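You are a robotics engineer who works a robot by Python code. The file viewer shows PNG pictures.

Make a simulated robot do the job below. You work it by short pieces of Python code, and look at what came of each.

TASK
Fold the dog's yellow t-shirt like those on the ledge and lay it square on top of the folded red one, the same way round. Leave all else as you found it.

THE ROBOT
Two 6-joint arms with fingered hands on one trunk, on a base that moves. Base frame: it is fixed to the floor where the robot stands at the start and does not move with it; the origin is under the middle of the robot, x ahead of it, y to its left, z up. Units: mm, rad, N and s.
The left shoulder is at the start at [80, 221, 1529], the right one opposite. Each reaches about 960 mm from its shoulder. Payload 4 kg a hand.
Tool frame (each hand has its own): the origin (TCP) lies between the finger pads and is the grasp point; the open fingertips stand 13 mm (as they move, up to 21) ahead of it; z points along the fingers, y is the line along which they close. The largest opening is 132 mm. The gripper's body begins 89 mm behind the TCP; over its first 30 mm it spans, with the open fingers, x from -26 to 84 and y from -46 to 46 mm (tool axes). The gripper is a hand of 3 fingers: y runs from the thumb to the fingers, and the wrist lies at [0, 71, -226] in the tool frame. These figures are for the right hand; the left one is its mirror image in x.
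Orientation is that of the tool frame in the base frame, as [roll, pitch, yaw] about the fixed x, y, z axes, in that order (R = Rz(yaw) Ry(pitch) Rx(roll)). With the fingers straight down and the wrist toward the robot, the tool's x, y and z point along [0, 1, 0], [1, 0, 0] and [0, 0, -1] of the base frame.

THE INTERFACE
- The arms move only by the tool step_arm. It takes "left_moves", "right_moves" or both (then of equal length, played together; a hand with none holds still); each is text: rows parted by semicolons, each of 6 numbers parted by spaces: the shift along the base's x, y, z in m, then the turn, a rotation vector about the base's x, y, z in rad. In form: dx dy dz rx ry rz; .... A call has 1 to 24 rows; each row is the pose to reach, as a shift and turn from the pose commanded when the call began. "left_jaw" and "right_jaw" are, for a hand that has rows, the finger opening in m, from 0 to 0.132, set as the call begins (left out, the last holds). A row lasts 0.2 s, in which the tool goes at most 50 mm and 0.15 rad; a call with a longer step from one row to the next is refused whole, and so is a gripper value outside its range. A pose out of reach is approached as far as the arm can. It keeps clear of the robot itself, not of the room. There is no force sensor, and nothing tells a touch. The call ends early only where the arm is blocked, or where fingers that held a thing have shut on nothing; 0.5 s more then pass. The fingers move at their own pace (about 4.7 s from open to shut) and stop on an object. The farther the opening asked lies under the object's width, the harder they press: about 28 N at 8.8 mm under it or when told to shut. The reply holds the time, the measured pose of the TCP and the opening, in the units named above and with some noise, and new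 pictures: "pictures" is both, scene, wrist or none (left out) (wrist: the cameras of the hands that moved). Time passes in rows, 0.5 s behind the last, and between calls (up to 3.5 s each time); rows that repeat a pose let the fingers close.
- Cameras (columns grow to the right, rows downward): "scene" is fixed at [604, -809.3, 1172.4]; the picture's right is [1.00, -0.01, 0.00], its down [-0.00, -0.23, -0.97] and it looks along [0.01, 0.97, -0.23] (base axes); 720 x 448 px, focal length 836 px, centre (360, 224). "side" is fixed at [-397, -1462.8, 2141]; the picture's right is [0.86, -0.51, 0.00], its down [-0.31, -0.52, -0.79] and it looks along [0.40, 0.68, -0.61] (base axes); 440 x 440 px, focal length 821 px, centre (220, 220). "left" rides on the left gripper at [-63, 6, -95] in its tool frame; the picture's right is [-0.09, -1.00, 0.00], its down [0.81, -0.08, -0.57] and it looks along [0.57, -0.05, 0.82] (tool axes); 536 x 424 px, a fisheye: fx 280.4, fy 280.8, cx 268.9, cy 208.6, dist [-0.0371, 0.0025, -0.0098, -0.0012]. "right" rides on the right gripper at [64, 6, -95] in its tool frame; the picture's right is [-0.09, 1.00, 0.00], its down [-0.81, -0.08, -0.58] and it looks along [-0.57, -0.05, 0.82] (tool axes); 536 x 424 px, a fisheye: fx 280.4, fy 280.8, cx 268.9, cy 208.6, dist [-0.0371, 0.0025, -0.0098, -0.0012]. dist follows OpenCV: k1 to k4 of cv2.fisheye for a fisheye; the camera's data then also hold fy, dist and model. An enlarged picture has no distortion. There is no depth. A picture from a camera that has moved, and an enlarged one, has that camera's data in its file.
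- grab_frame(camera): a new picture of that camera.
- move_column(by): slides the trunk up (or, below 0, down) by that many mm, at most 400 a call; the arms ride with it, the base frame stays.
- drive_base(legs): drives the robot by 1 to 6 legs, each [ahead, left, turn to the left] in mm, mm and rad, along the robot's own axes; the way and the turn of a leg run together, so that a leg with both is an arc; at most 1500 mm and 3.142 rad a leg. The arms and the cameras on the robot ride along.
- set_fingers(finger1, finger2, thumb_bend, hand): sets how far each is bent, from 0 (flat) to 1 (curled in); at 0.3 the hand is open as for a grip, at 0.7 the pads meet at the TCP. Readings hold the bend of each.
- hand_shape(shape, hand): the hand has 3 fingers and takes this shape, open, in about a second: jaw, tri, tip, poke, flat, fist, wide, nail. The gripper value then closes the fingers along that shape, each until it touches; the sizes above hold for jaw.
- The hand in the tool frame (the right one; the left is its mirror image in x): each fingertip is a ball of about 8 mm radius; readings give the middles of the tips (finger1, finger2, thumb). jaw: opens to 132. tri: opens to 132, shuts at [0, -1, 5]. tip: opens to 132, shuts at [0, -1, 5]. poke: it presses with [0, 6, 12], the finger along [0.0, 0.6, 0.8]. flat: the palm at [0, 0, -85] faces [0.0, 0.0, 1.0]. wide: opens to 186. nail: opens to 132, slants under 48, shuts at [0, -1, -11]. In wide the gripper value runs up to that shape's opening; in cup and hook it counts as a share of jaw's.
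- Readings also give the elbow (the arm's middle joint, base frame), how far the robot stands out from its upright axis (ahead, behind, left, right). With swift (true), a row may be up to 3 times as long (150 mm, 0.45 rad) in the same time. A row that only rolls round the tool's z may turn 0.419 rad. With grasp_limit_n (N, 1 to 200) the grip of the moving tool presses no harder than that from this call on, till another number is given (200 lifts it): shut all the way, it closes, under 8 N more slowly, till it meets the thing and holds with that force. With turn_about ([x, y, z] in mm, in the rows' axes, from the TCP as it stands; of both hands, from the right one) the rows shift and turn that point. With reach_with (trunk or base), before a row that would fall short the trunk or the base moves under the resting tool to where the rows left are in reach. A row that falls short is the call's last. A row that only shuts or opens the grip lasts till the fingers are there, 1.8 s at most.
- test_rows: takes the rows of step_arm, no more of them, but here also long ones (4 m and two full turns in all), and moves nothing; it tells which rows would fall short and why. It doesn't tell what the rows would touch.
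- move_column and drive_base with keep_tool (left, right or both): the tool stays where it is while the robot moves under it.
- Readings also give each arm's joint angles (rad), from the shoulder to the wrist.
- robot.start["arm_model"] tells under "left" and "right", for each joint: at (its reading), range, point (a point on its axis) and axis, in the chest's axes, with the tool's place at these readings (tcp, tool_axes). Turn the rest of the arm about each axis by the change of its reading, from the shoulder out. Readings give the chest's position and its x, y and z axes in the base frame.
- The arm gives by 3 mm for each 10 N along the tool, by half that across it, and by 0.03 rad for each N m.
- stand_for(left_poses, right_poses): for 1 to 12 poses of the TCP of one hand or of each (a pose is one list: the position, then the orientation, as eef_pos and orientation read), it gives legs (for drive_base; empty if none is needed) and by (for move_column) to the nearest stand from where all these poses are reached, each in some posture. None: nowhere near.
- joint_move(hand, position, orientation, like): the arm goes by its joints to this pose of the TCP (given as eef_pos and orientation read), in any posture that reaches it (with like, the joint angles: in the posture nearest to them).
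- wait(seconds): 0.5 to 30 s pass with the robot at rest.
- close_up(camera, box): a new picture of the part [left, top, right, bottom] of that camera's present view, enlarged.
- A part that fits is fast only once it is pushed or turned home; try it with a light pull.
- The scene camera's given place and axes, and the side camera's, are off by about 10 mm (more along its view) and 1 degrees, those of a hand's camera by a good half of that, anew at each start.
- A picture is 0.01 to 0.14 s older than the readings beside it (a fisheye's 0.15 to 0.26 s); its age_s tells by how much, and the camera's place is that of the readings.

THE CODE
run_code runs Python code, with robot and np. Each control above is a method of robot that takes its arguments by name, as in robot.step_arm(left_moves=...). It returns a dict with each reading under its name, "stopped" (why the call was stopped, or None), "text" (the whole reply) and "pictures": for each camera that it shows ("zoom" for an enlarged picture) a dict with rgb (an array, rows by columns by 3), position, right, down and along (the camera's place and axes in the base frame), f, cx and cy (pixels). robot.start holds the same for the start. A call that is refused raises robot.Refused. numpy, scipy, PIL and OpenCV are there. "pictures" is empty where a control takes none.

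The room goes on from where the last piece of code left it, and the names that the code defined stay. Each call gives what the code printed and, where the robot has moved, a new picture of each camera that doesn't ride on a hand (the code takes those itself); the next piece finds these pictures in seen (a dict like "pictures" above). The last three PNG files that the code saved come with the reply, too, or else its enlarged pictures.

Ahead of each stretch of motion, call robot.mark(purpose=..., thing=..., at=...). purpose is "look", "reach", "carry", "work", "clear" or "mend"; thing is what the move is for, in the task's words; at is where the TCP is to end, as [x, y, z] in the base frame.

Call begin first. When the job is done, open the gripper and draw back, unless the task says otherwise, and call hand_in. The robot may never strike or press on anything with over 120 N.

Request:
begin()

```text
The code runs in /workdir/runs/start0.
clock: 0.0
left_eef_pos: [708.2, 60.3, 1011.6]
left_orientation: [2.656, 0.118, 1.542]
left_width: 132.0
left_shape: jaw
left_bend: [0.3, 0.3, 0.3]
left_fingertips: [[-11.8, 73.5, 5.5], [11.6, 74.5, 4.6], [0.2, -74.7, 3.9]]
left_joint angles: [-0.222, 0.637, 0.0, 1.028, 0.161, -1.848, 0.209]
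left_elbow: [327.0, 165.0, 1250.0]
right_eef_pos: [346.1, -318.0, 801.7]
right_orientation: [-3.14, -0.002, 1.571]
right_width: 132.0
right_shape: jaw
right_bend: [0.3, 0.3, 0.3]
right_fingertips: [[12.2, 73.8, 4.5], [-12.5, 73.8, 5.1], [-0.2, -75.2, 3.9]]
right_joint angles: [0.283, -0.028, 0.0, 1.34, -0.195, -1.983, -0.298]
right_elbow: [106.0, -228.0, 1153.0]
trunk travel left (down, up): [-781.0, 59.0]
robot x, y, heading: [-0.9, -4.1, 0.0]
stands out: [790.0, 290.0, 310.0, 370.0]
chest position: [3.9, -0.8, 1528.5]
chest axes: [[1.0, 0.0, -0.0026], [0.0, 1.0, 0.0005], [0.0026, -0.0005, 1.0]]
at 0 s; pictures: scene, side
```

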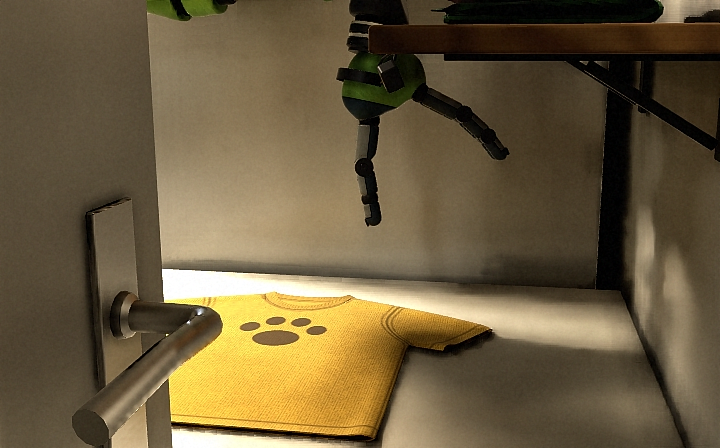

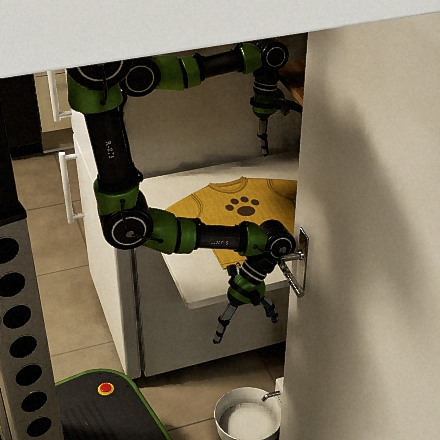

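```python
from PIL import Image
import json
def save(p,name,scale=1):
    im=Image.fromarray(np.asarray(p['rgb']).astype('uint8'))
    if scale!=1: im=im.resize((int(im.width*scale),int(im.height*scale)),Image.LANCZOS)
    im.save(name)
def info(p): return {k:(np.round(v,4).tolist() if not isinstance(v,str) else v) for k,v in p.items() if k!='rgb'}
print(robot.start.keys())
print(robot.start['arm_model'])
for c,p in robot.start['pictures'].items(): print(c,info(p))
P0={}
for c in ['left','right']:
    r=robot.grab_frame(camera=c); p=r['pictures'][c]; P0[c]=p
    print(c,info(p)); save(p,c+'0.png',2)
```

```text
dict_keys(['stopped', 'text', 'clock', 'left_eef_pos', 'left_orientation', 'left_width', 'left_shape', 'left_bend', 'left_fingertips', 'left_joint angles', 'left_elbow', 'right_eef_pos', 'right_orientation', 'right_width', 'right_shape', 'right_bend', 'right_fingertips', 'right_joint angles', 'right_elbow', 'trunk travel left (down, up)', 'robot x, y, heading', 'stands out', 'chest position', 'chest axes', 'pictures', 'arm_model'])
{'left': {'at': [-0.22148, 0.63705, 0.0, 1.02835, 0.16005, -1.84743, 0.20961], 'range': [[-1.8675, 1.8675], [-1.15192, 2.16421], [0.0, 0.0], [0.03491, 2.56563], [-2.86234, 2.86234], [-2.00713, 2.00713], [-3.00197, 3.00197]], 'point': [[75.8, 221.7, 103.8], [76.1, 221.7, 0.2], [141.6, 206.9, -90.0], [324.2, 165.8, -278.0], [434.0, 141.1, -305.1], [659.9, 90.3, -282.6], [645.2, 82.6, -350.6]], 'axis': [[-0.0026, 0.0005, 1.0], [-0.2196, -0.9756, 0.0], [0.0, 0.0, 0.0], [-0.2196, -0.9756, 0.0], [-0.971, 0.2186, -0.097], [-0.2319, -0.9597, 0.1586], [0.209, 0.1101, 0.9717]], 'slides': [False, False, False, False, False, False, False], 'tcp': [703.0, 61.4, -513.2], 'tool_axes': [[0.0292, 0.9925, -0.1187], [0.8831, 0.0301, 0.4682], [0.4682, -0.1185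, -0.8756]]}, 'right': {'at': [0.28222, -0.02845, 0.0, 1.34076, -0.19495, -1.98234, -0.29775], 'range': [[-1.8675, 1.8675], [-1.15192, 2.16421], [0.0, 0.0], [0.03491, 2.56563], [-2.86234, 2.86234], [-2.00713, 2.00713], [-3.00197, 3.00197]], 'point': [[75.8, -219.9, 104.1], [76.1, -220.0, 0.5], [73.3, -219.2, -112.0], [103.3, -227.8, -375.4], [195.7, -254.6, -439.8], [411.8, -317.2, -498.7], [367.0, -317.2, -552.5]], 'axis': [[0.0026, -0.0005, -1.0], [-0.2784, -0.9605, -0.0002], [0.0, 0.0, 0.0], [-0.2784, -0.9605, -0.0002], [0.9292, -0.2693, -0.2531], [-0.2261, -0.956, 0.1872], [-0.6397, 0.0007, -0.7687]], 'slides': [False, False, False, False, False, False, False], 'tcp': [342.0, -317.1, -724.6], 'tool_axes': [[0.0006, 1.0, 0.0005], [1.0, -0.0006, 0.0041], [0.0041, 0.0004, -1.0]]}}
scene {'position': [604.0, -809.3, 1172.4], 'right': [0.9999, -0.0122, 0.0], 'down': [-0.0028, -0.2267, -0.974], 'along': [0.0119, 0.9739, -0.2268], 'f': 836.0, 'cx': 360.0, 'cy': 224.0, 'age_s': 0.047}
right {'position': [352.8, -254.6, 897.5], 'right': [0.9957, -0.0919, -0.0002], 'down': [-0.0752, -0.8158, 0.5734], 'along': [-0.0529, -0.5709, -0.8193], 'f': 280.4, 'cx': 268.9, 'cy': 208.6, 'fy': 280.8, 'dist': [-0.0371, 0.0025, -0.0098, -0.0012], 'model': 'fisheye', 'age_s': 0.243}
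left {'position': [668.2, 8.3, 1104.7], 'right': [-0.8837, -0.1223, -0.4517], 'down': [-0.312, 0.8733, 0.3741], 'along': [0.3487, 0.4716, -0.8099], 'f': 280.4, 'cx': 268.9, 'cy': 208.6, 'fy': 280.8, 'dist': [-0.0371, 0.0025, -0.0098, -0.0012], 'model': 'fisheye', 'age_s': 0.229}
side {'position': [-397.0, -1462.8, 2141.0], 'right': [0.8601, -0.5101, 0.0], 'down': [-0.3107, -0.5239, -0.7931], 'along': [0.4046, 0.6821, -0.6091], 'f': 821.1, 'cx': 220.0, 'cy': 220.0, 'age_s': 0.02}
left {'position': [668.2, 8.3, 1104.7], 'right': [-0.8837, -0.1223, -0.4517], 'down': [-0.312, 0.8733, 0.3741], 'along': [0.3487, 0.4716, -0.8099], 'f': 280.4, 'cx': 268.9, 'cy': 208.6, 'fy': 280.8, 'dist': [-0.0371, 0.0025, -0.0098, -0.0012], 'model': 'fisheye', 'age_s': 0.229}
right {'position': [352.8, -254.6, 897.5], 'right': [0.9957, -0.0919, -0.0002], 'down': [-0.0752, -0.8158, 0.5734], 'along': [-0.0529, -0.5709, -0.8193], 'f': 280.4, 'cx': 268.9, 'cy': 208.6, 'fy': 280.8, 'dist': [-0.0371, 0.0025, -0.0098, -0.0012], 'model': 'fisheye', 'age_s': 0.243}
at 0 s; pictures: left0.png, right0.png
```

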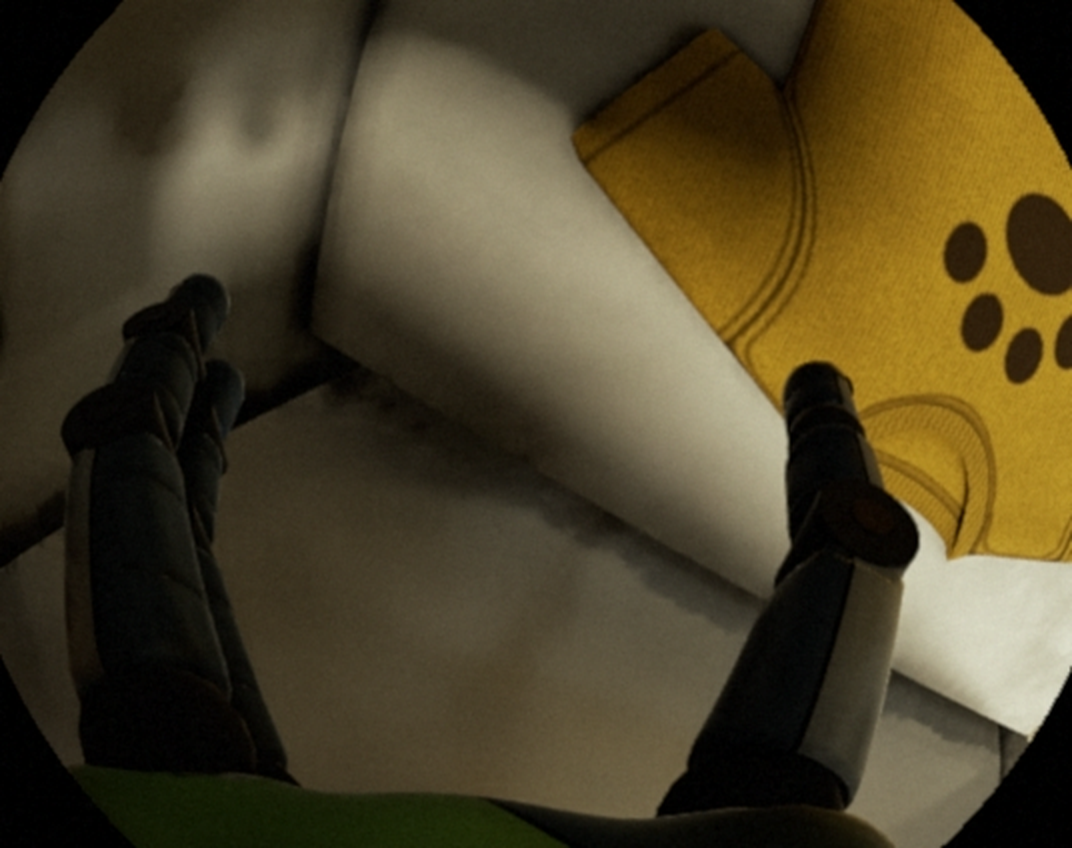

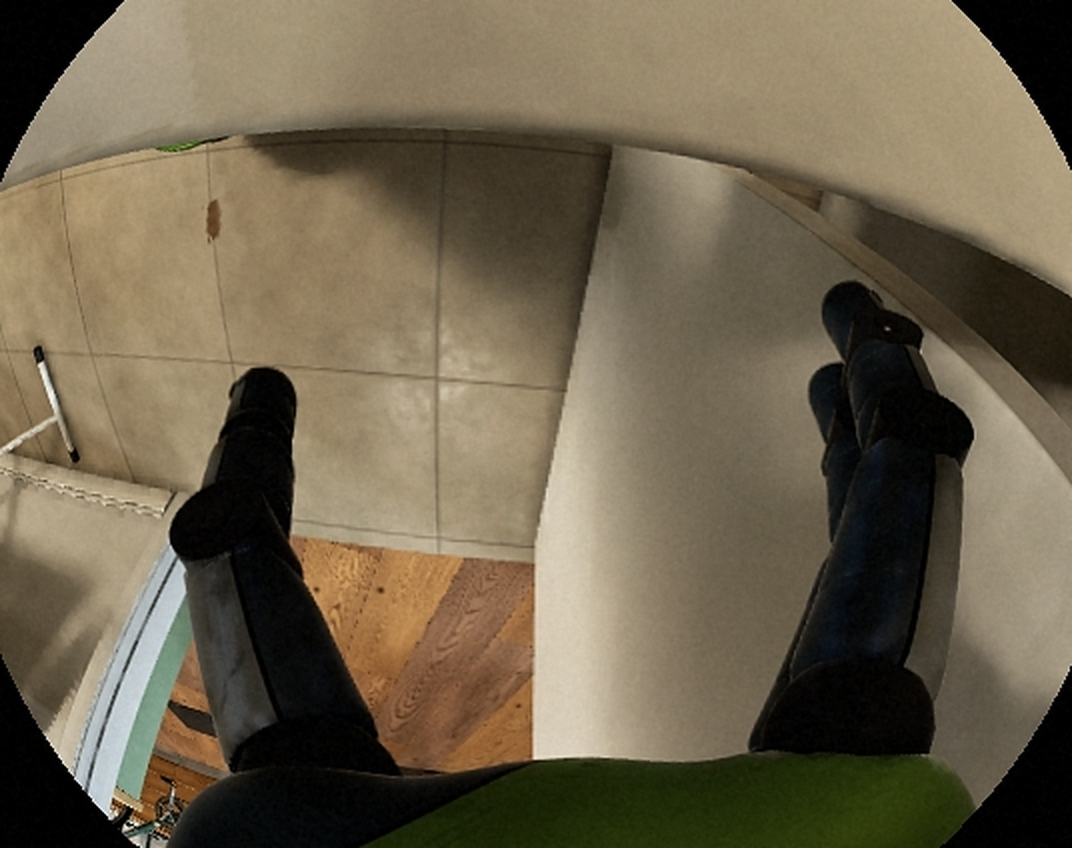

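```python
def zoom(cam,box,name,gamma=1.0):
    r=robot.close_up(camera=cam,box=box); p=r['pictures']['zoom']
    a=np.asarray(p['rgb']).astype(float)/255
    Image.fromarray((255*a**gamma).astype('uint8')).save(name)
    print(name,a.shape,info(p)); return p
z1=zoom('scene',[340,0,720,170],'z1.png',0.5)
z2=zoom('side',[120,20,340,240],'z2.png',0.7)
z3=zoom('side',[120,150,340,370],'z3.png',0.8)
```

```text
z1.png (448, 720, 3) {'position': [604.0, -809.3, 1172.4], 'right': [0.9999, -0.0122, 0.0], 'down': [-0.0028, -0.2267, -0.974], 'along': [0.0119, 0.9739, -0.2268], 'f': 1584.0, 'cx': 37.9, 'cy': 424.4, 'age_s': 0.047}
z2.png (440, 440, 3) {'position': [-397.0, -1462.8, 2141.0], 'right': [0.8601, -0.5101, 0.0], 'down': [-0.3107, -0.5239, -0.7931], 'along': [0.4046, 0.6821, -0.6091], 'f': 1642.1, 'cx': 200.0, 'cy': 400.0, 'age_s': 0.02}
z3.png (440, 440, 3) {'position': [-397.0, -1462.8, 2141.0], 'right': [0.8601, -0.5101, 0.0], 'down': [-0.3107, -0.5239, -0.7931], 'along': [0.4046, 0.6821, -0.6091], 'f': 1642.1, 'cx': 200.0, 'cy': 140.0, 'age_s': 0.02}
at 0 s; pictures: z1.png, z2.png, z3.png
```

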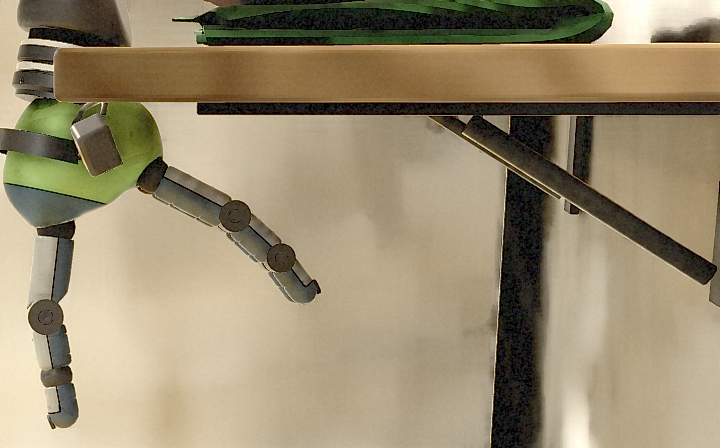

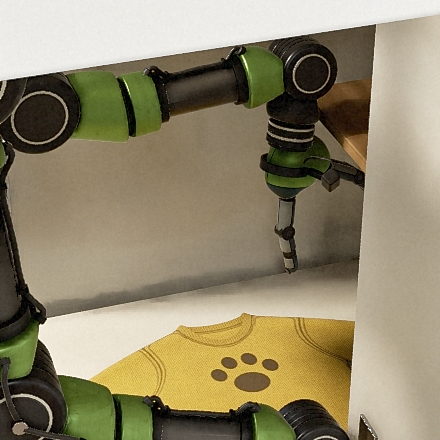

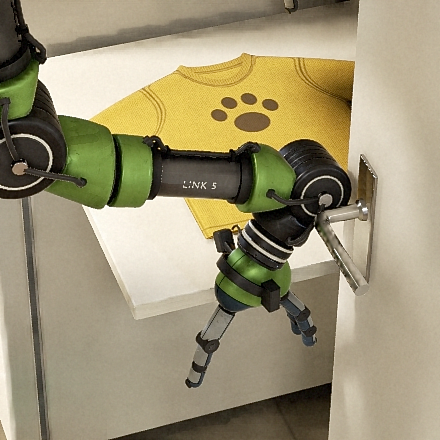

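```python
import cv2
from scipy.spatial.transform import Rotation as Rot
def ray(p,u,v):
    if p.get('model')=='fisheye':
        K=np.array([[p['f'],0,p['cx']],[0,p['fy'],p['cy']],[0,0,1.]])
        x=(u-p['cx'])/p['f']; y=(v-p['cy'])/p['fy']; td=np.hypot(x,y); k=p['dist']; t=td
        for _ in range(30):
            f=t*(1+k[0]*t**2+k[1]*t**4+k[2]*t**6+k[3]*t**8)-td
            df=1+3*k[0]*t**2+5*k[1]*t**4+7*k[2]*t**6+9*k[3]*t**8
            t-=f/df
        s=np.sin(t)/max(td,1e-9); c=np.array([x*s,y*s,np.cos(t)])
    else:
        c=np.array([(u-p['cx'])/p['f'],(v-p['cy'])/p['f'],1.])
    d=c[0]*np.array(p['right'])+c[1]*np.array(p['down'])+c[2]*np.array(p['along'])
    return np.array(p['position'],float),d/np.linalg.norm(d)
def proj(p,X):
    X=np.asarray(X,float); d=X-np.array(p['position'])
    c=np.stack([d@np.array(p['right']),d@np.array(p['down']),d@np.array(p['along'])],-1)
    if p.get('model')=='fisheye':
        r=np.hypot(c[...,0],c[...,1]); t=np.arctan2(r,c[...,2]); k=p['dist']
        td=t*(1+k[0]*t**2+k[1]*t**4+k[2]*t**6+k[3]*t**8); s=td/np.maximum(r,1e-9)
        uv=np.stack([p['cx']+p['f']*c[...,0]*s,p['cy']+p['fy']*c[...,1]*s],-1)
        uv[t>1.35]=-1e4
        return uv
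    uv=np.stack([p['cx']+p['f']*c[...,0]/c[...,2],p['cy']+p['f']*c[...,1]/c[...,2]],-1)
    return uv
def onz(p,u,v,z):
    o,d=ray(p,u,v); return o+d*(z-o[2])/d[2]
def tri(*obs):
    A=np.zeros((3,3));b=np.zeros(3);R=[ray(*o) for o in obs]
    for o,d in R:
        M=np.eye(3)-np.outer(d,d);A+=M;b+=M@o
    X=np.linalg.solve(A,b)
    return np.round(X,1),[round(float(np.linalg.norm(np.cross(X-o,d))),1) for o,d in R]
def ortho(p,z,x0,x1,y0,y1,s=1.5):
    # picture: right = +x, up = +y
    xs=np.arange(x0,x1,1/s); ys=np.arange(y1,y0,-1/s)
    X,Y=np.meshgrid(xs,ys); uv=proj(p,np.stack([X,Y,np.full_like(X,z)],-1)).astype('float32')
    return cv2.remap(np.asarray(p['rgb']).astype('uint8'),uv[...,0],uv[...,1],cv2.INTER_CUBIC)
def grid(im,x0,x1,y0,y1,s=1.5,step=50):
    im=im.copy()
    ov=im.copy()
    for x in range(int(np.ceil(x0/step))*step,x1,step):
        u=int(round((x-x0)*s)); cv2.line(ov,(u,0),(u,im.shape[0]),(0,255,255),1)
    for y in range(int(np.ceil(y0/step))*step,y1,step):
        v=int(round((y1-y)*s)); cv2.line(ov,(0,v),(im.shape[1],v),(0,255,255),1)
    im=cv2.addWeighted(im,0.75,ov,0.25,0)
    for x in range(int(np.ceil(x0/step))*step,x1,step): cv2.putText(im,str(x),(int((x-x0)*s)+2,12),0,0.4,(0,255,255),1)
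    for y in range(int(np.ceil(y0/step))*step,y1,step): cv2.putText(im,str(y),(2,int((y1-y)*s)-2),0,0.4,(0,255,255),1)
    return im
S0=robot.start['pictures']['scene']; D0=robot.start['pictures']['side']; L0=P0['left']
print('pad',tri((S0,275,338),(z3,252,121),(L0,1046/2,244/2)))
print('pad S,L',tri((S0,275,338),(L0,1046/2,244/2)))
print('toe4',tri((S0,316,330),(z3,270,104),(L0,965/2,252/2)))
print('toe3',tri((S0,300.5,322),(z3,249,98),(L0,982/2,322/2)))
print('neckL',tri((S0,265,293),(z3,178,69),(L0,948/2,557/2)))
print('sleeve tip',tri((S0,492,331),(L0,573/2,132/2)))
print('sleeve low',tri((S0,444,348),(L0,714/2,30/2)))
print('armpit',tri((S0,407,344),(L0,786/2,84/2)))
print('corner',tri((S0,620,291),(L0,312/2,332/2)))
z4=zoom('scene',[150,250,510,448],'z4.png',0.8)
z5=zoom('side',[250,40,330,120],'z5.png',0.6)
z6=zoom('scene',[420,0,560,60],'z6.png',0.45)
```

```text
pad (array([537.5, -16.1, 859. ]), [14.3, 7.1, 11.0])
pad S,L (array([538.6, -13.1, 863.7]), [11.9, 11.9])
toe4 (array([579.1,   5. , 859.5]), [15.1, 8.5, 12.1])
toe3 (array([561.7,  30.9, 859.1]), [15.0, 8.3, 11.6])
neckL (array([517.3, 149.2, 852.3]), [19.6, 10.8, 14.9])
sleeve tip (array([758.9,   2.1, 873.9]), [9.9, 9.9])
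sleeve low (array([704.1, -52.7, 875.2]), [10.1, 10.1])
armpit (array([671.3, -35.8, 871.6]), [11.7, 11.7])
corner (array([928. , 136.7, 873.5]), [5.2, 5.2])
z4.png (448, 720, 3) {'position': [604.0, -809.3, 1172.4], 'right': [0.9999, -0.0122, 0.0], 'down': [-0.0028, -0.2267, -0.974], 'along': [0.0119, 0.9739, -0.2268], 'f': 1672.0, 'cx': 420.0, 'cy': 0.0, 'age_s': 0.047}
z5.png (440, 440, 3) {'position': [-397.0, -1462.8, 2141.0], 'right': [0.8601, -0.5101, 0.0], 'down': [-0.3107, -0.5239, -0.7931], 'along': [0.4046, 0.6821, -0.6091], 'f': 4515.8, 'cx': -165.0, 'cy': 990.0, 'age_s': 0.02}
z6.png (448, 720, 3) {'position': [604.0, -809.3, 1172.4], 'right': [0.9999, -0.0122, 0.0], 'down': [-0.0028, -0.2267, -0.974], 'along': [0.0119, 0.9739, -0.2268], 'f': 4299.3, 'cx': -308.6, 'cy': 1152.0, 'age_s': 0.047}
at 0 s; pictures: z4.png, z5.png, z6.png
```

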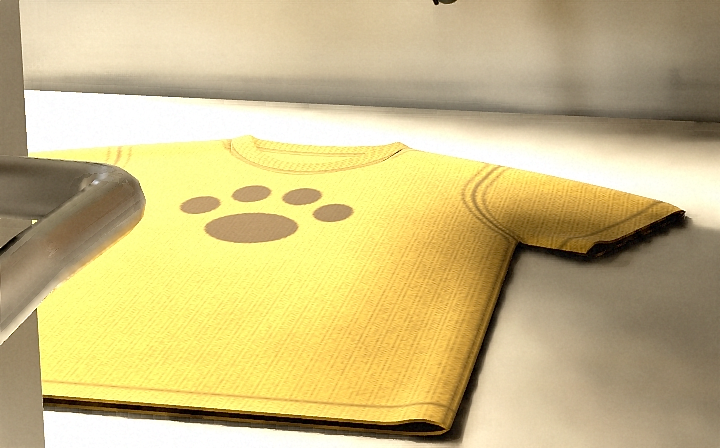

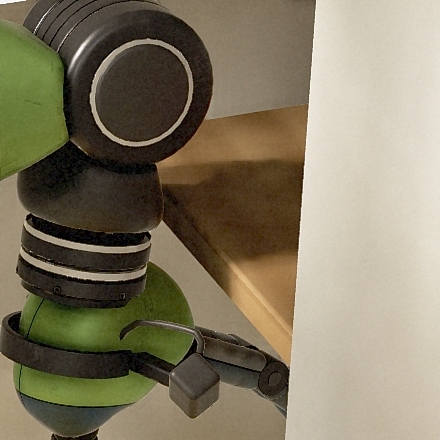

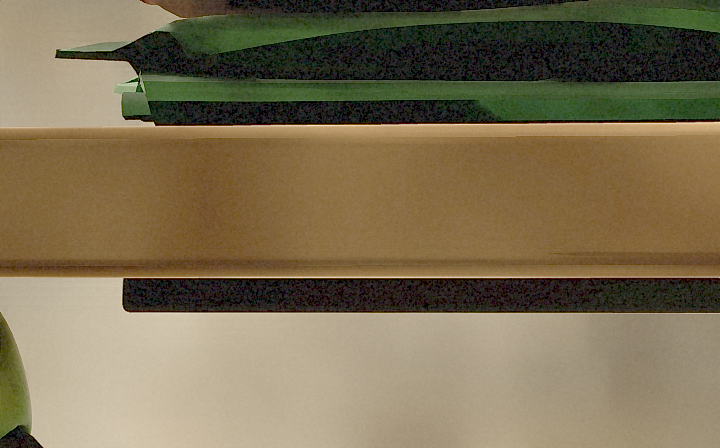

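```python
for uv in [(163,187),(291,345),(305,103),(200,122)]:
    print(uv,[np.round(onz(z5,*uv,z)).tolist() for z in (1160,1176,1190)])
for z in (850,865):
  print('z',z)
  for n,uv in dict(c1=(133,308),c2=(88,215),c3=(222,289),back1=(50,40),back2=(330,5),hemL=(206,238),neckL=(178,69),neckR=(250,53),slvL=(92,117),pad=(252,121)).items():
    print(n,np.round(onz(z3,*uv,z)))
  for n,uv in dict(corner=(620,291),wall=(680,447),back=(162,268),hemR=(374,436),hemmid=(172,424),slv=(492,331),slv2=(444,348),arm=(407,344),nL=(265,293),nR=(352,295),pad=(275,338)).items():
    print('scene',n,np.round(onz(S0,*uv,z)))
B=(250,1000,-350,300)
ims=[grid(ortho(p,862,*B,s=1),*B,s=1) for p in (S0,D0,L0)]
for i,im in enumerate(ims): Image.fromarray(im).save(f'o{i}.png')
```

```text
(163, 187) [[698.0, 84.0, 1160.0], [680.0, 59.0, 1176.0], [664.0, 37.0, 1190.0]]
(291, 345) [[663.0, -67.0, 1160.0], [646.0, -90.0, 1176.0], [631.0, -110.0, 1190.0]]
(305, 103) [[804.0, 121.0, 1160.0], [785.0, 95.0, 1176.0], [768.0, 73.0, 1190.0]]
(200, 122) [[750.0, 130.0, 1160.0], [731.0, 104.0, 1176.0], [715.0, 82.0, 1190.0]]
z 850
c1 [ 235. -248.  850.]
c2 [267. -76. 850.]
c3 [ 338. -273.  850.]
back1 [397. 288. 850.]
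back2 [786. 163. 850.]
hemL [ 368. -186.  850.]
neckL [516. 135. 850.]
neckR [621. 118. 850.]
slvL [364.  98. 850.]
pad [540. -17. 850.]
scene corner [945. 197. 850.]
scene wall [ 865. -207.  850.]
scene back [343. 309. 850.]
scene hemR [ 623. -186.  850.]
scene hemmid [ 454. -163.  850.]
scene slv [759.  56. 850.]
scene slv2 [701.   6. 850.]
scene arm [664.  18. 850.]
scene nL [497. 195. 850.]
scene nR [606. 185. 850.]
scene pad [523.  37. 850.]
z 865
c1 [ 227. -262.  865.]
c2 [259. -93. 865.]
c3 [ 330. -287.  865.]
back1 [388. 268. 865.]
back2 [772. 144. 865.]
hemL [ 360. -201.  865.]
neckL [505. 117. 865.]
neckR [609. 100. 865.]
slvL [355.  80. 865.]
pad [529. -33. 865.]
scene corner [929. 151. 865.]
scene wall [ 853. -235.  865.]
scene back [355. 257. 865.]
scene hemR [ 622. -215.  865.]
scene hemmid [ 461. -193.  865.]
scene slv [752.  15. 865.]
scene slv2 [697. -32. 865.]
scene arm [661. -21. 865.]
scene nL [502. 148. 865.]
scene nR [606. 139. 865.]
scene pad [527.  -2. 865.]
at 0 s; pictures: o0.png, o1.png, o2.png
```

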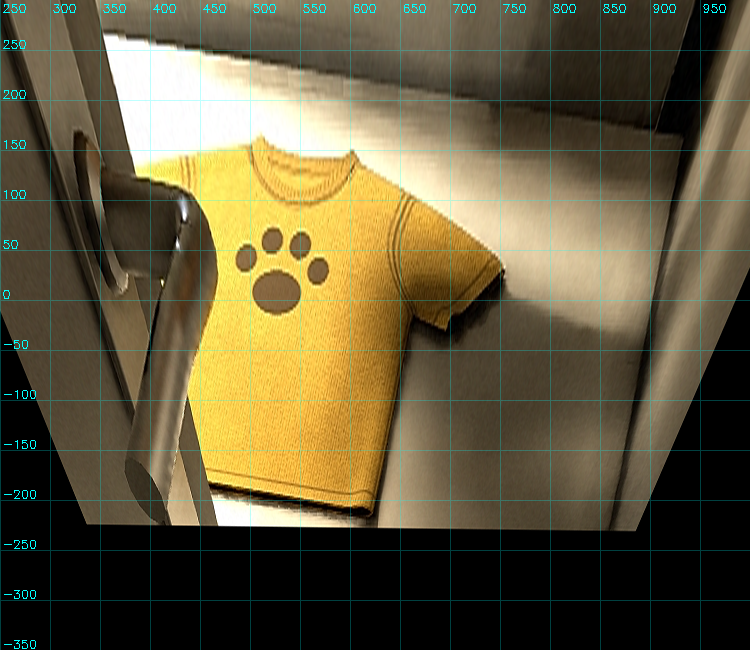

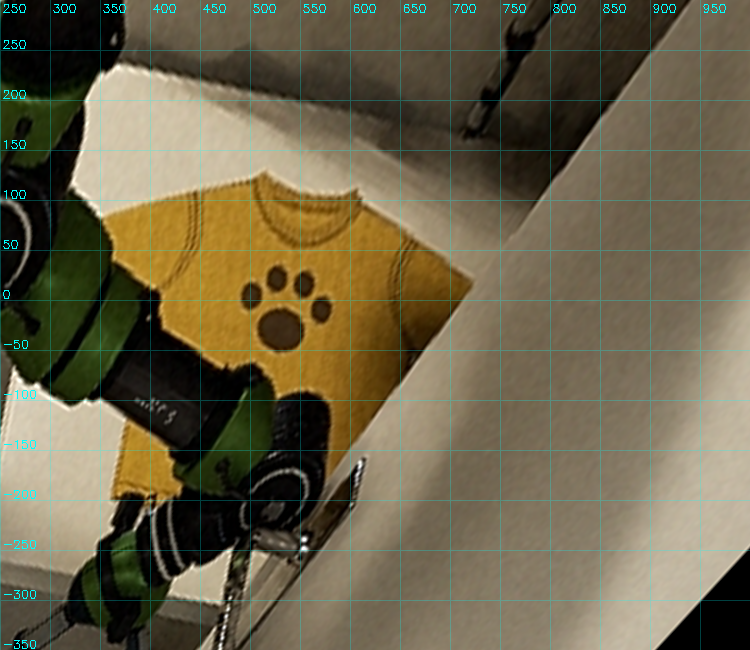

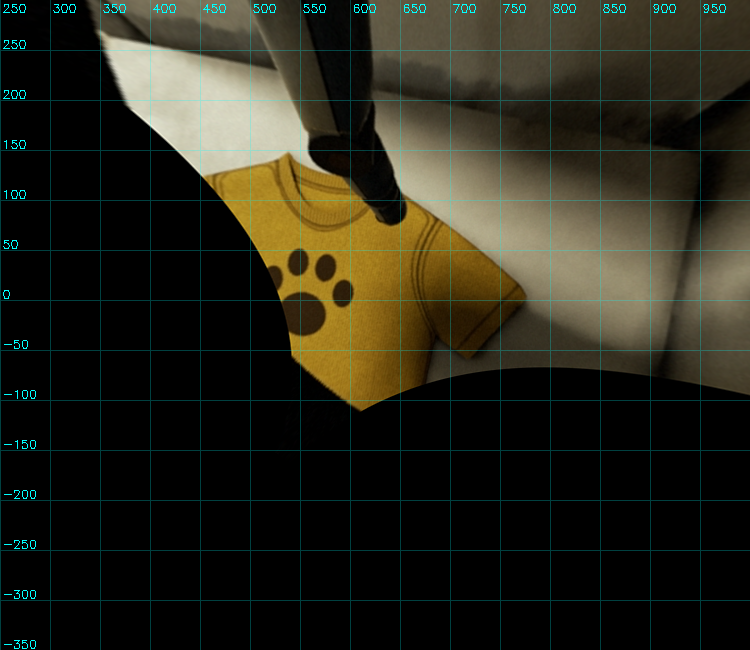

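```python
def Rm(o): return Rot.from_euler('xyz',o).as_matrix()
def tips(r,h):
    return np.array(r[h+'_eef_pos'])+np.array(r[h+'_fingertips'])@Rm(r[h+'_orientation']).T
st=robot.start
TL=tips(st,'left');TR=tips(st,'right');print(TL,TR)
def mark_pts(p,pts,name,gamma=0.6,scale=1,rad=8):
    a=(255*(np.asarray(p['rgb'])/255.)**gamma).astype('uint8')
    if scale!=1: a=cv2.resize(a,None,fx=scale,fy=scale,interpolation=cv2.INTER_CUBIC)
    a=np.ascontiguousarray(a)
    for X in pts:
        uv=proj(p,np.array([X]))[0]; d=np.linalg.norm(np.array(X)-p['position'])
        cv2.circle(a,(int(round((uv[0]+.5)*scale-.5)),int(round((uv[1]+.5)*scale-.5))),max(2,int(rad*p['f']/d*scale)),(255,0,0),1)
    if name: Image.fromarray(a).save(name)
    return a
za=zoom('scene',[340,110,540,235],'za.png'); a=mark_pts(za,TL,None)
zb=zoom('side',[195,220,325,350],'zb.png'); b=mark_pts(zb,TR,None)
zc=zoom('side',[225,85,305,165],'zc.png'); c=mark_pts(zc,TL,None)
Image.fromarray(a).save('za.png'); Image.fromarray(np.hstack([b,c])).save('zb.png')
Image.fromarray(np.hstack([mark_pts(P0['left'],TL,None,scale=1.5),mark_pts(P0['right'],TR,None,scale=1.5)])).save('zc.png')
R0=P0['right']
for uv in [(612,146),(535,548),(566,390)]: print('door floor',onz(R0,uv[0]/2,uv[1]/2,0).round())
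```

```text
[[ 775.50471028   50.10591011 1042.225096  ]
 [ 776.64219276   73.4687754  1040.72420993]
 [ 643.8581727    57.83956474  973.52880987]] [[ 419.89025124 -305.77575999  797.10687714]
 [ 419.89432613 -330.47451028  796.45747913]
 [ 270.89392478 -318.20775662  797.91938001]]
za.png (448, 720, 3) {'position': [604.0, -809.3, 1172.4], 'right': [0.9999, -0.0122, 0.0], 'down': [-0.0028, -0.2267, -0.974], 'along': [0.0119, 0.9739, -0.2268], 'f': 2996.2, 'cx': 73.3, 'cy': 408.6, 'age_s': 0.047}
zb.png (440, 440, 3) {'position': [-397.0, -1462.8, 2141.0], 'right': [0.8601, -0.5101, 0.0], 'down': [-0.3107, -0.5239, -0.7931], 'along': [0.4046, 0.6821, -0.6091], 'f': 2778.9, 'cx': 84.6, 'cy': 0.0, 'age_s': 0.02}
zc.png (440, 440, 3) {'position': [-397.0, -1462.8, 2141.0], 'right': [0.8601, -0.5101, 0.0], 'down': [-0.3107, -0.5239, -0.7931], 'along': [0.4046, 0.6821, -0.6091], 'f': 4515.8, 'cx': -27.5, 'cy': 742.5, 'age_s': 0.02}
door floor [ 459. -373.    0.]
door floor [  253. -1259.     0.]
door floor [ 354. -822.    0.]
at 0 s; pictures: za.png, zb.png, zc.png
```

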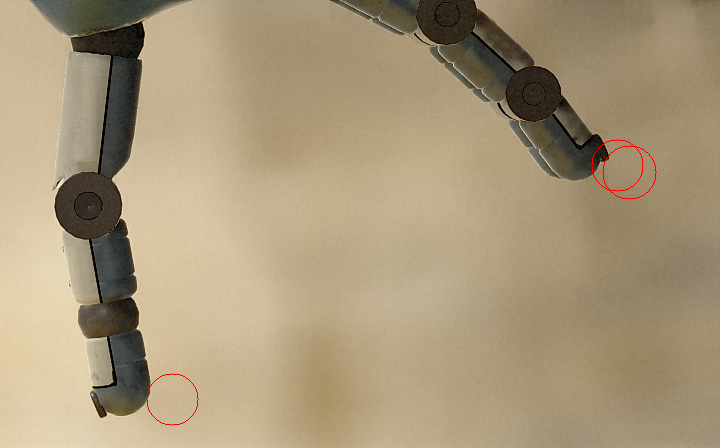

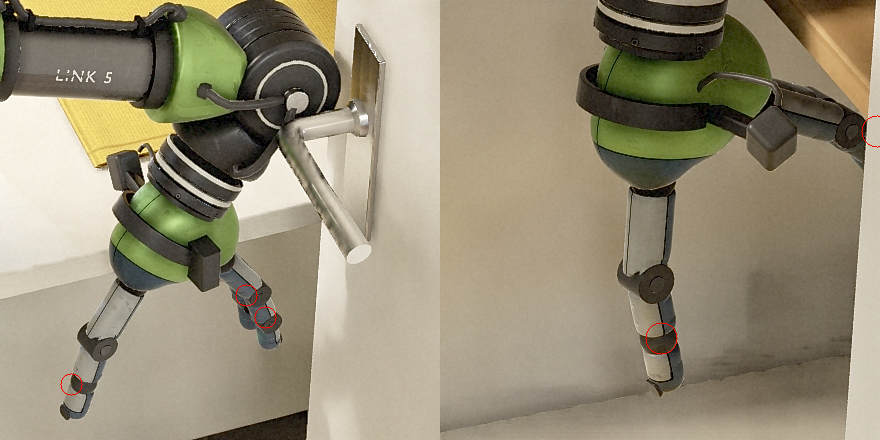

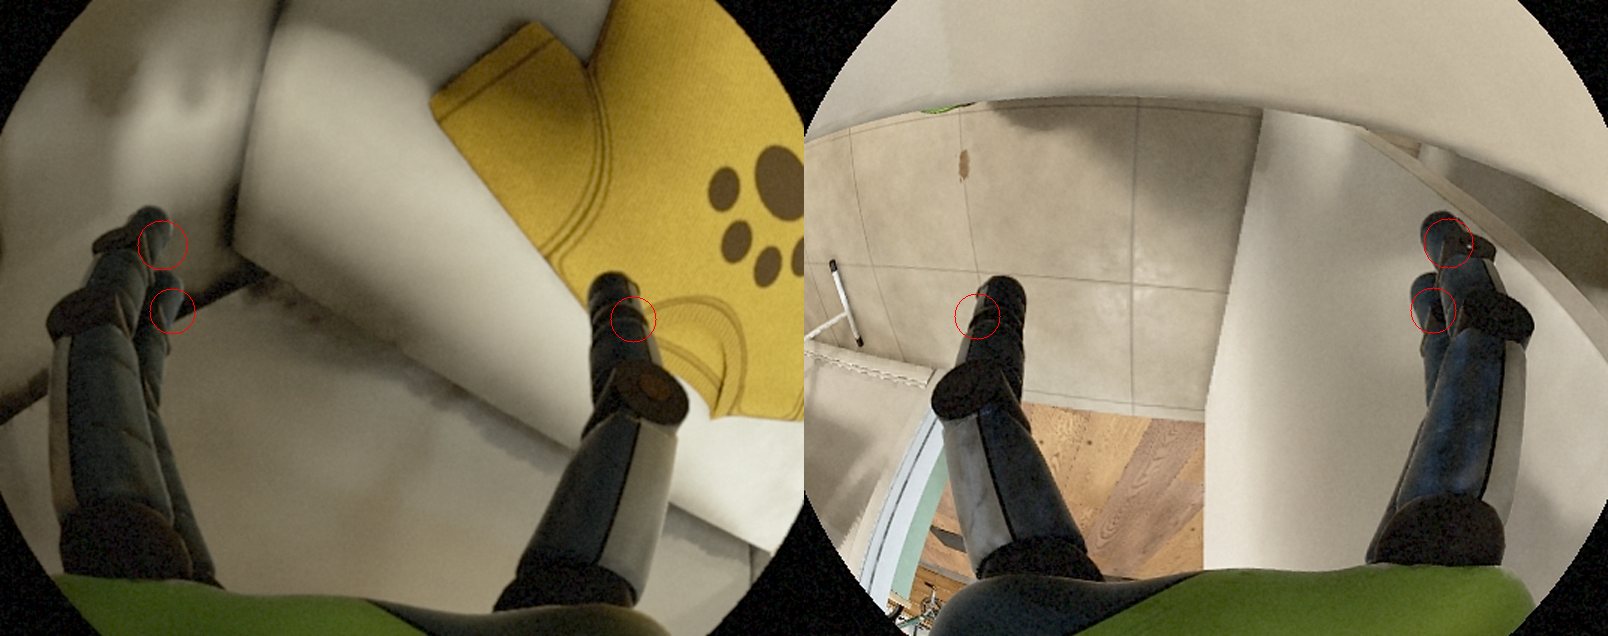

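```python
from scipy.optimize import least_squares
from scipy.spatial.transform import Slerp
AM=robot.start['arm_model']
def fk(h,q,chest=None):
    m=AM[h]; R=np.eye(3); t=np.zeros(3); pts=[]
    for i in range(7):
        p=np.array(m['point'][i]); pts.append(R@p+t)
        ax=np.array(m['axis'][i]); n=np.linalg.norm(ax)
        if n<0.5: continue
        Ri=Rot.from_rotvec(ax/n*(q[i]-m['at'][i])).as_matrix()
        t=R@(p-Ri@p)+t; R=R@Ri
    pos=R@np.array(m['tcp'])+t; RT=R@np.array(m['tool_axes']).T
    c=np.array(ST['chest position']) if chest is None else np.array(chest); C=np.array(ST['chest axes']).T
    return c+C@pos, C@RT, np.array([c+C@p for p in pts])
ST=robot.start
for h in ('left','right'):
    p,R,pts=fk(h,ST[h+'_joint angles']); print(p,np.round(R-Rm(ST[h+'_orientation']),3).max(),pts.round())
IDX=[0,1,3,4,5,6]
def ik(h,pos,R,q0,chest=None):
    rg=np.array(AM[h]['range'])[IDX]
    def f(x):
        q=np.zeros(7);q[IDX]=x; p,RT,_=fk(h,q,chest)
        U,_,Vt=np.linalg.svd(RT); RT=U@Vt
        return np.r_[(p-pos),200*Rot.from_matrix(RT@R.T).as_rotvec()]
    x0=np.clip(np.array(q0)[IDX],rg[:,0]+1e-4,rg[:,1]-1e-4)
    s=least_squares(f,x0,bounds=(rg[:,0],rg[:,1]),xtol=1e-6,ftol=1e-6)
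    q=np.zeros(7);q[IDX]=s.x
    return q,float(np.linalg.norm(s.fun))
RD=np.array([[0,1,0],[1,0,0],[0,0,-1.]]).T
def Rz(d): return Rot.from_euler('z',d,degrees=True).as_matrix()
def Ry(d): return Rot.from_euler('y',d,degrees=True).as_matrix()
def Rx(d): return Rot.from_euler('x',d,degrees=True).as_matrix()
def ori(yaw=0,fwd=0,left=0,spin=0):
    # fingers down; spin about the vertical, then lean fingers forward / to the left, then yaw
    return Rz(yaw)@Ry(-fwd)@Rx(left)@Rz(spin)@RD
CMD={h:(np.array(ST[h+'_eef_pos'],float),Rm(ST[h+'_orientation'])) for h in ('left','right')}
def path(h,wps,n=None,step=40,astep=0.12,smooth=True,start=None):
    p0,R0_=CMD[h] if start is None else start
    P=[p0]+[np.array(w[0],float) for w in wps]; Rs=[R0_]
    for w in wps: Rs.append(w[1] if w[1] is not None else Rs[-1])
    c=[0]
    for i in range(1,len(P)):
        a=np.linalg.norm(Rot.from_matrix(Rs[i]@Rs[i-1].T).as_rotvec())
        c.append(c[-1]+max(np.linalg.norm(P[i]-P[i-1])/step,a/astep,1e-3))
    c=np.array(c); 
    if n is None: n=int(np.ceil(c[-1]))
    ts=np.linspace(0,c[-1],n+1)[1:]; ts[-1]=c[-1]
    P=np.array(P); sl=Slerp(c,Rot.from_matrix(np.array(Rs)))
    if smooth and len(P)>2:
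        from scipy.interpolate import PchipInterpolator
        pp=PchipInterpolator(c,P)(ts)
    else: pp=np.stack([np.interp(ts,c,P[:,k]) for k in range(3)],1)
    return [(pp[i],sl(ts[i]).as_matrix()) for i in range(n)]
def rows(h,poses):
    p0,R0_=CMD[h]
    return '; '.join(' '.join(f'{v:.5f}' for v in np.r_[(p-p0)/1000,Rot.from_matrix(R@R0_.T).as_rotvec()]) for p,R in poses)
def check(h,poses,chest=None,q=None,every=1):
    q=ST[h+'_joint angles'] if q is None else q
    for i,(p,R) in enumerate(poses):
        q,e=ik(h,p,R,q,chest); _,_,pts=fk(h,q,chest)
        if i%every==0 or i==len(poses)-1 or e>2: print(i,p.round(),'err %.1f'%e,'q',q[IDX].round(2),'elb',pts[3].round(),'wr',pts[5].round())
    return q
pl=path('left',[((640,30,1025),ori(-8,30,-4)),((560,-30,1150),ori(-15,42)),((560,-90,1330),ori(-25,58))])
check('left',pl)
print(robot.test_rows(left_moves=rows('left',pl))['text'])
```

```text
[ 705.19544525   60.31013068 1013.33092964] 0.001 [[  80.  221. 1632.]
 [  80.  221. 1529.]
 [ 145.  206. 1438.]
 [ 327.  165. 1250.]
 [ 437.  140. 1222.]
 [ 663.   89. 1244.]
 [ 648.   82. 1176.]]
[ 343.85341011 -317.7068143   802.83160393] 0.002 [[  80. -221. 1632.]
 [  80. -221. 1529.]
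 [  77. -220. 1416.]
 [ 106. -228. 1153.]
 [ 199. -255. 1088.]
 [ 414. -318. 1028.]
 [ 369. -318.  975.]]
0 [ 670.   45. 1016.] err 0.0 q [-0.27  0.53  1.22  0.13 -1.92  0.19] elb [ 294.  162. 1224.] wr [ 625.   70. 1247.]
1 [ 639.   29. 1025.] err 0.0 q [-0.32  0.45  1.38  0.09 -1.98  0.17] elb [ 267.  159. 1207.] wr [ 590.   52. 1256.]
2 [ 612.   14. 1044.] err 2.8 q [-0.37  0.36  1.54  0.07 -2.01  0.2 ] elb [ 238.  159. 1192.] wr [ 550.   38. 1269.]
3 [ 587.   -0. 1075.] err 13.1 q [-0.43  0.28  1.72  0.05 -2.01  0.23] elb [ 209.  162. 1179.] wr [ 506.   27. 1288.]
4 [ 568.  -15. 1111.] err 23.2 q [-0.48  0.23  1.86  0.02 -2.01  0.26] elb [ 189.  163. 1173.] wr [ 468.   17. 1311.]
5 [ 560.  -29. 1147.] err 30.9 q [-0.53  0.22  1.95 -0.02 -2.01  0.26] elb [ 183.  161. 1171.] wr [ 444.    7. 1334.]
6 [ 560.  -42. 1180.] err 34.4 q [-0.55  0.23  2.01 -0.03 -2.01  0.24] elb [ 185.  155. 1173.] wr [ 433.    2. 1357.]
7 [ 560.  -55. 1216.] err 37.9 q [-0.58  0.26  2.06 -0.05 -2.01  0.22] elb [ 190.  149. 1175.] wr [ 4.22e+02 -1.00e+00  1.38e+03]
8 [ 560.  -67. 1252.] err 41.6 q [-0.6   0.28  2.11 -0.06 -2.01  0.19] elb [ 197.  142. 1179.] wr [ 413.   -5. 1404.]
9 [ 560.  -79. 1290.] err 45.5 q [-0.61  0.32  2.15 -0.08 -2.01  0.16] elb [ 206.  132. 1184.] wr [ 405.   -8. 1428.]
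10 [ 560.  -90. 1330.] err 49.4 q [-0.63  0.36  2.18 -0.09 -2.01  0.13] elb [ 216.  121. 1192.] wr [ 398.  -11. 1452.]
left hand would fall short: row 3, 4, 5, 6, 7, 8, 9, 10, 11 (row 3: joint 5 at its end (1 is at the shoulder); short by 9.0 mm and 0.0 rad; no clear posture reaches the last pose from here; it does with the base -141.0 mm ahead and 141.0 to the left; it does with the tool turned by [0.017, -0.419, 0.314] rad about the base axes; with reach_with the robot looks for a place from which the rows are in reach)
left fingertips at the last pose, as now bent (base frame): [[593.0, -119.0, 1391.0], [603.0, -97.0, 1391.0], [526.0, -74.0, 1265.0]]
at 0 s; pictures: scene, side
```

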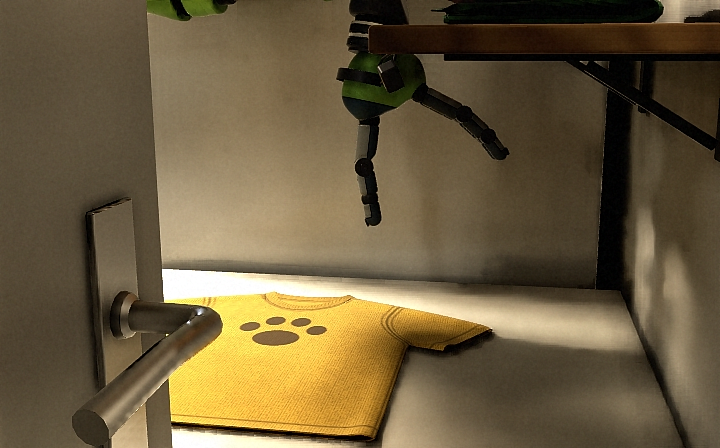

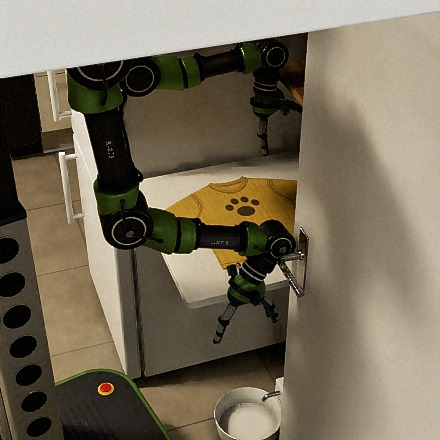

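```python
import itertools
CAMT={'left':(np.array([-63,6,-95.]),np.array([0.57,-0.05,0.82])),'right':(np.array([64,6,-95.]),np.array([-0.57,-0.05,0.82]))}
def ik_any(h,p,R,chest=None,seeds=None):
    out=[]
    s=1 if h=='left' else -1
    for q0 in seeds or [[-0.3*s,0.6,0,1.2,0,-1.2,x] for x in (-2.5,-1.2,0,1.2,2.5)]:
        q,e=ik(h,np.array(p,float),R,q0,chest)
        if e<1 and not any(np.abs(q-o).max()<0.05 for o in out): out.append(q)
    return out
for z in (1280,1350,1420):
  for spin in (-60,-90,-120,-150):
    for fwd in (0,20,40):
        R=ori(-11,fwd,0,spin); p=np.array([570,-120,z])
        qs=ik_any('left',p,R)
        c=p+R@CAMT['left'][0]; al=R@CAMT['left'][1]
        if qs: print(z,spin,fwd,[q[IDX].round(2).tolist() for q in qs],'cam',c.round(),al.round(2),'wr',fk('left',qs[0])[2][5].round())
```

```text
1280 -90 40 [[-0.85, 0.59, 1.77, -1.1, -2.0, -1.33], [-0.85, 0.59, 1.77, 2.04, 2.0, 1.81]] cam [ 462. -105. 1312.] [ 0.96 -0.13 -0.26] wr [ 414. -162. 1453.]
1280 -120 20 [[-0.8, 0.68, 1.69, -0.97, -1.91, -1.95], [-0.8, 0.68, 1.69, 2.17, 1.91, 1.2]] cam [ 490.  -78. 1350.] [ 0.71 -0.38 -0.59] wr [ 450. -159. 1480.]
1280 -120 40 [[-0.87, 0.49, 1.86, -1.13, -1.68, -1.73], [-0.87, 0.49, 1.86, 2.02, 1.68, 1.41]] cam [ 472.  -74. 1316.] [ 0.86 -0.41 -0.29] wr [ 389. -147. 1430.]
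1280 -150 0 [[-0.71, 0.78, 1.58, -0.63, -1.89, -2.45]] cam [ 544.  -62. 1375.] [ 0.23 -0.52 -0.82] wr [ 503. -143. 1506.]
1280 -150 20 [[-0.78, 0.59, 1.83, -0.79, -1.66, -2.36]] cam [ 514.  -57. 1357.] [ 0.49 -0.57 -0.66] wr [ 431. -129. 1471.]
1280 -150 40 [[-0.86, 0.4, 1.96, -0.99, -1.36, -2.15]] cam [ 492.  -52. 1329.] [ 0.67 -0.61 -0.42] wr [ 375. -118. 1414.]
1350 -120 20 [[-0.8, 0.81, 1.7, -1.02, -1.99, -2.07]] cam [ 490.  -78. 1420.] [ 0.71 -0.38 -0.59] wr [ 450. -159. 1550.]
1350 -120 40 [[-0.87, 0.62, 1.89, -1.15, -1.75, -1.88], [-0.87, 0.62, 1.89, 1.99, 1.75, 1.26]] cam [ 472.  -74. 1386.] [ 0.86 -0.41 -0.29] wr [ 389. -147. 1500.]
1350 -150 0 [[-0.71, 0.91, 1.58, -0.65, -1.99, -2.53]] cam [ 544.  -62. 1445.] [ 0.23 -0.52 -0.82] wr [ 503. -143. 1576.]
1350 -150 20 [[-0.78, 0.73, 1.84, -0.8, -1.76, -2.46]] cam [ 514.  -57. 1427.] [ 0.49 -0.57 -0.66] wr [ 431. -129. 1541.]
1350 -150 40 [[-0.86, 0.53, 2.0, -0.97, -1.46, -2.3]] cam [ 492.  -52. 1399.] [ 0.67 -0.61 -0.42] wr [ 375. -118. 1484.]
1420 -120 40 [[-0.87, 0.77, 1.89, -1.17, -1.8, -2.01], [-0.87, 0.77, 1.89, 1.97, 1.8, 1.13]] cam [ 472.  -74. 1456.] [ 0.86 -0.41 -0.29] wr [ 389. -147. 1570.]
1420 -150 20 [[-0.78, 0.88, 1.81, -0.82, -1.85, -2.56]] cam [ 514.  -57. 1497.] [ 0.49 -0.57 -0.66] wr [ 431. -129. 1611.]
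1420 -150 40 [[-0.86, 0.68, 2.01, -0.96, -1.55, -2.43]] cam [ 492.  -52. 1469.] [ 0.67 -0.61 -0.42] wr [ 375. -118. 1554.]
at 0 s; pictures: none, as the robot has not moved
```

```python
ENV={}
def box_env(name,yaw,org,lo,hi): ENV[name]=(Rz(yaw),np.array([org[0],org[1],0.]),np.array(lo,float),np.array(hi,float))
box_env('ledge',-11,(690,75),(0,-370,1135),(300,60,1185))
box_env('pile',-11,(690,75),(10,-360,1185),(300,0,1225))
box_env('wallL',-11,(355,262),(-40,0,0),(900,200,2500))
box_env('wallF',-11,(930,150),(0,-900,0),(200,100,2500))
box_env('top',-11,(930,150),(-620,-545,0),(0,0,858))
box_env('door',-12,(462,-335),(0,-900,0),(45,0,2100))
box_env('handle',-12,(462,-335),(-70,-190,1000),(0,-35,1080))
def sdf(name,P):
    R,o,lo,hi=ENV[name]; q=(P-o)@R; d=np.maximum(lo-q,q-hi)
    return np.linalg.norm(np.maximum(d,0),axis=-1)+np.minimum(d.max(-1),0)
def spheres(h,q,chest=None,w=132):
    p,R,pts=fk(h,q,chest); s=-1 if h=='left' else 1
    S=[];N=[]
    o=w/2+8
    for t in np.linspace(0,1,5):
        for x,sg in ((12,1),(-12,1),(0,-1)):
            S.append((*(p+R@np.array([x,sg*((1-t)*o+t*28+ (25*np.sin(np.pi*t)*(1-w/132)+5*np.sin(np.pi*t))),5-90*t])),8+4*t));N.append('finger')
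    for c,r,n in (((0,0,-108),40,'palm'),((0,15,-125),46,'body'),((64*s,6,-103),21,'cam'),((-45*s,15,-128),18,'clip'),((0,38,-180),42,'neck')):
        S.append((*(p+R@np.array(c,float)),r));N.append(n)
    S.append((*pts[6],48));N.append('wrist'); S.append((*pts[5],62));N.append('wrist5')
    for t in np.linspace(0.15,0.85,5): S.append((*(pts[3]*(1-t)+pts[5]*t),52));N.append('fore')
    S.append((*pts[3],72));N.append('elbow')
    for t in (0.25,0.5,0.75): S.append((*(pts[1]*(1-t)+pts[3]*t),60));N.append('upper')
    return np.array(S),N
def clear(h,q,chest=None,w=132,skip=()):
    S,N=spheres(h,q,chest,w); out={}
    for e in ENV:
        if e in skip: continue
        d=sdf(e,S[:,:3])-S[:,3]; i=d.argmin(); out[e]=(int(d[i]),N[i])
    return out
def check(h,poses,chest=None,q=None,every=1,w=132,thr=60,quiet=False):
    q=ST[h+'_joint angles'] if q is None else q; Q=[]
    for i,(p,R) in enumerate(poses):
        q,e=ik(h,p,R,q,chest); Q.append(q)
        if quiet and e<2: continue
        if i%every==0 or i==len(poses)-1 or e>2: print(i,p.round(),'E%.0f'%e,q[IDX].round(2),{k:v for k,v in clear(h,q,chest,w).items() if v[0]<thr})
    return Q
def orth(R):
    U,_,Vt=np.linalg.svd(R); return U@Vt
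def jpath(h,qs,step=42,astep=0.13,chest=None):
    from scipy.interpolate import PchipInterpolator
    qs=np.array([ST[h+'_joint angles']]+[list(q) for q in qs]); f=PchipInterpolator(np.arange(len(qs)),qs) if len(qs)>2 else (lambda t: qs[0]+np.outer(t,qs[1]-qs[0]))
    ts=np.linspace(0,len(qs)-1,200); F=[fk(h,q,chest)[:2] for q in f(ts)]
    off=CMD[h][0]-F[0][0]
    c=np.r_[0,np.cumsum([max(np.linalg.norm(a[0]-b[0])/step,np.linalg.norm(Rot.from_matrix(orth(a[1]@b[1].T)).as_rotvec())/astep) for a,b in zip(F[1:],F[:-1])])]
    n=int(np.ceil(c[-1])); tt=np.interp(np.linspace(0,c[-1],n+1)[1:],c,ts)
    out=[]
    for t,q in zip(tt,f(tt)):
        p,R,_=fk(h,q,chest); out.append((p+off*max(0,1-t),orth(R)))
    return out
print(clear('left',ST['left_joint angles']),clear('right',ST['right_joint angles']))
qa=ik_any('left',(585,20,1090),ori(-11,25,0,-55)); print(qa)
qb=ik_any('left',(560,-40,1370),ori(-11,22,0,-145)); print(qb)
pl=jpath('left',[qa[0],qb[0]]); check('left',pl);
print(robot.test_rows(left_moves=rows('left',pl[:24]))['text'])
```

```text
{'ledge': (-16, 'body'), 'pile': (-17, 'wrist5'), 'wallL': (28, 'elbow'), 'wallF': (127, 'finger'), 'top': (108, 'finger'), 'door': (364, 'cam'), 'handle': (411, 'cam')} {'ledge': (170, 'wrist5'), 'pile': (207, 'wrist5'), 'wallL': (468, 'elbow'), 'wallF': (354, 'wrist5'), 'top': (-7, 'finger'), 'door': (-11, 'wrist5'), 'handle': (-20, 'wrist5')}
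[]
[array([-0.6840307 ,  0.67246903,  0.        ,  2.05952944, -0.80002156,
       -1.84182795, -2.54926716])]
Traceback (most recent call last):
  File "code8", line 57, in <module>
    pl=jpath('left',[qa[0],qb[0]]); check('left',pl);
                     ~~^^^
IndexError: list index out of range
at 0 s; pictures: none, as the robot has not moved
```

```python
box_env('ledge',-11,(695,81),(0,-375,1148),(300,55,1182))
box_env('pile',-11,(695,81),(20,-360,1182),(300,-60,1225))
qa=np.array([-0.40,0.28,0,1.68,-0.25,-1.90,-0.75])
pl=jpath('left',[qa,qb[0]],step=44,astep=0.14); check('left',pl);
print(len(pl),robot.test_rows(left_moves=rows('left',pl[:24]))['text'])
```

```text
0 [675.  58. 991.] E0 [-0.24  0.53  1.14  0.1  -1.86  0.1 ] {'ledge': (13, 'wrist5'), 'pile': (35, 'wrist5'), 'wallL': (32, 'elbow')}
1 [651.  53. 985.] E0 [-0.27  0.45  1.25  0.05 -1.87 -0.01] {'ledge': (33, 'wrist5'), 'pile': (54, 'wrist5'), 'wallL': (38, 'elbow')}
2 [634.  46. 987.] E0 [-0.29  0.39  1.34 -0.   -1.88 -0.12] {'ledge': (53, 'wrist5'), 'wallL': (46, 'elbow')}
3 [621.  38. 994.] E0 [-0.31  0.35  1.42 -0.05 -1.89 -0.24] {'wallL': (54, 'elbow')}
4 [ 610.   30. 1004.] E0 [-0.33  0.32  1.49 -0.1  -1.89 -0.36] {}
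5 [ 602.   22. 1017.] E0 [-0.35  0.3   1.56 -0.15 -1.9  -0.48] {}
6 [ 595.   13. 1031.] E0 [-0.37  0.29  1.62 -0.19 -1.9  -0.6 ] {}
7 [ 590.    4. 1048.] E0 [-0.39  0.28  1.67 -0.24 -1.9  -0.72] {}
8 [ 585.   -4. 1065.] E0 [-0.42  0.28  1.71 -0.28 -1.9  -0.84] {}
9 [ 582.  -13. 1084.] E0 [-0.44  0.29  1.76 -0.33 -1.9  -0.97] {}
10 [ 579.  -21. 1104.] E0 [-0.46  0.3   1.79 -0.37 -1.9  -1.1 ] {}
11 [ 577.  -28. 1125.] E0 [-0.48  0.32  1.83 -0.41 -1.89 -1.23] {}
12 [ 575.  -34. 1146.] E0 [-0.5   0.35  1.86 -0.46 -1.89 -1.36] {}
13 [ 573.  -40. 1169.] E0 [-0.52  0.37  1.89 -0.5  -1.89 -1.5 ] {}
14 [ 572.  -44. 1193.] E0 [-0.54  0.4   1.92 -0.54 -1.88 -1.64] {}
15 [ 570.  -47. 1218.] E0 [-0.57  0.44  1.95 -0.58 -1.88 -1.78] {}
16 [ 569.  -49. 1245.] E0 [-0.59  0.48  1.97 -0.62 -1.87 -1.92] {}
17 [ 567.  -49. 1273.] E0 [-0.61  0.52  2.   -0.67 -1.86 -2.07] {}
18 [ 565.  -48. 1303.] E0 [-0.63  0.57  2.02 -0.71 -1.86 -2.23] {}
19 [ 563.  -45. 1335.] E0 [-0.66  0.62  2.04 -0.75 -1.85 -2.39] {}
20 [ 560.  -40. 1370.] E0 [-0.68  0.67  2.06 -0.8  -1.84 -2.55] {}
21 every row is in reach
left fingertips at the last pose, as now bent (base frame): [[493.0, -60.0, 1341.0], [502.0, -82.0, 1346.0], [624.0, -8.0, 1390.0]]
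at 0 s; pictures: scene, side
```

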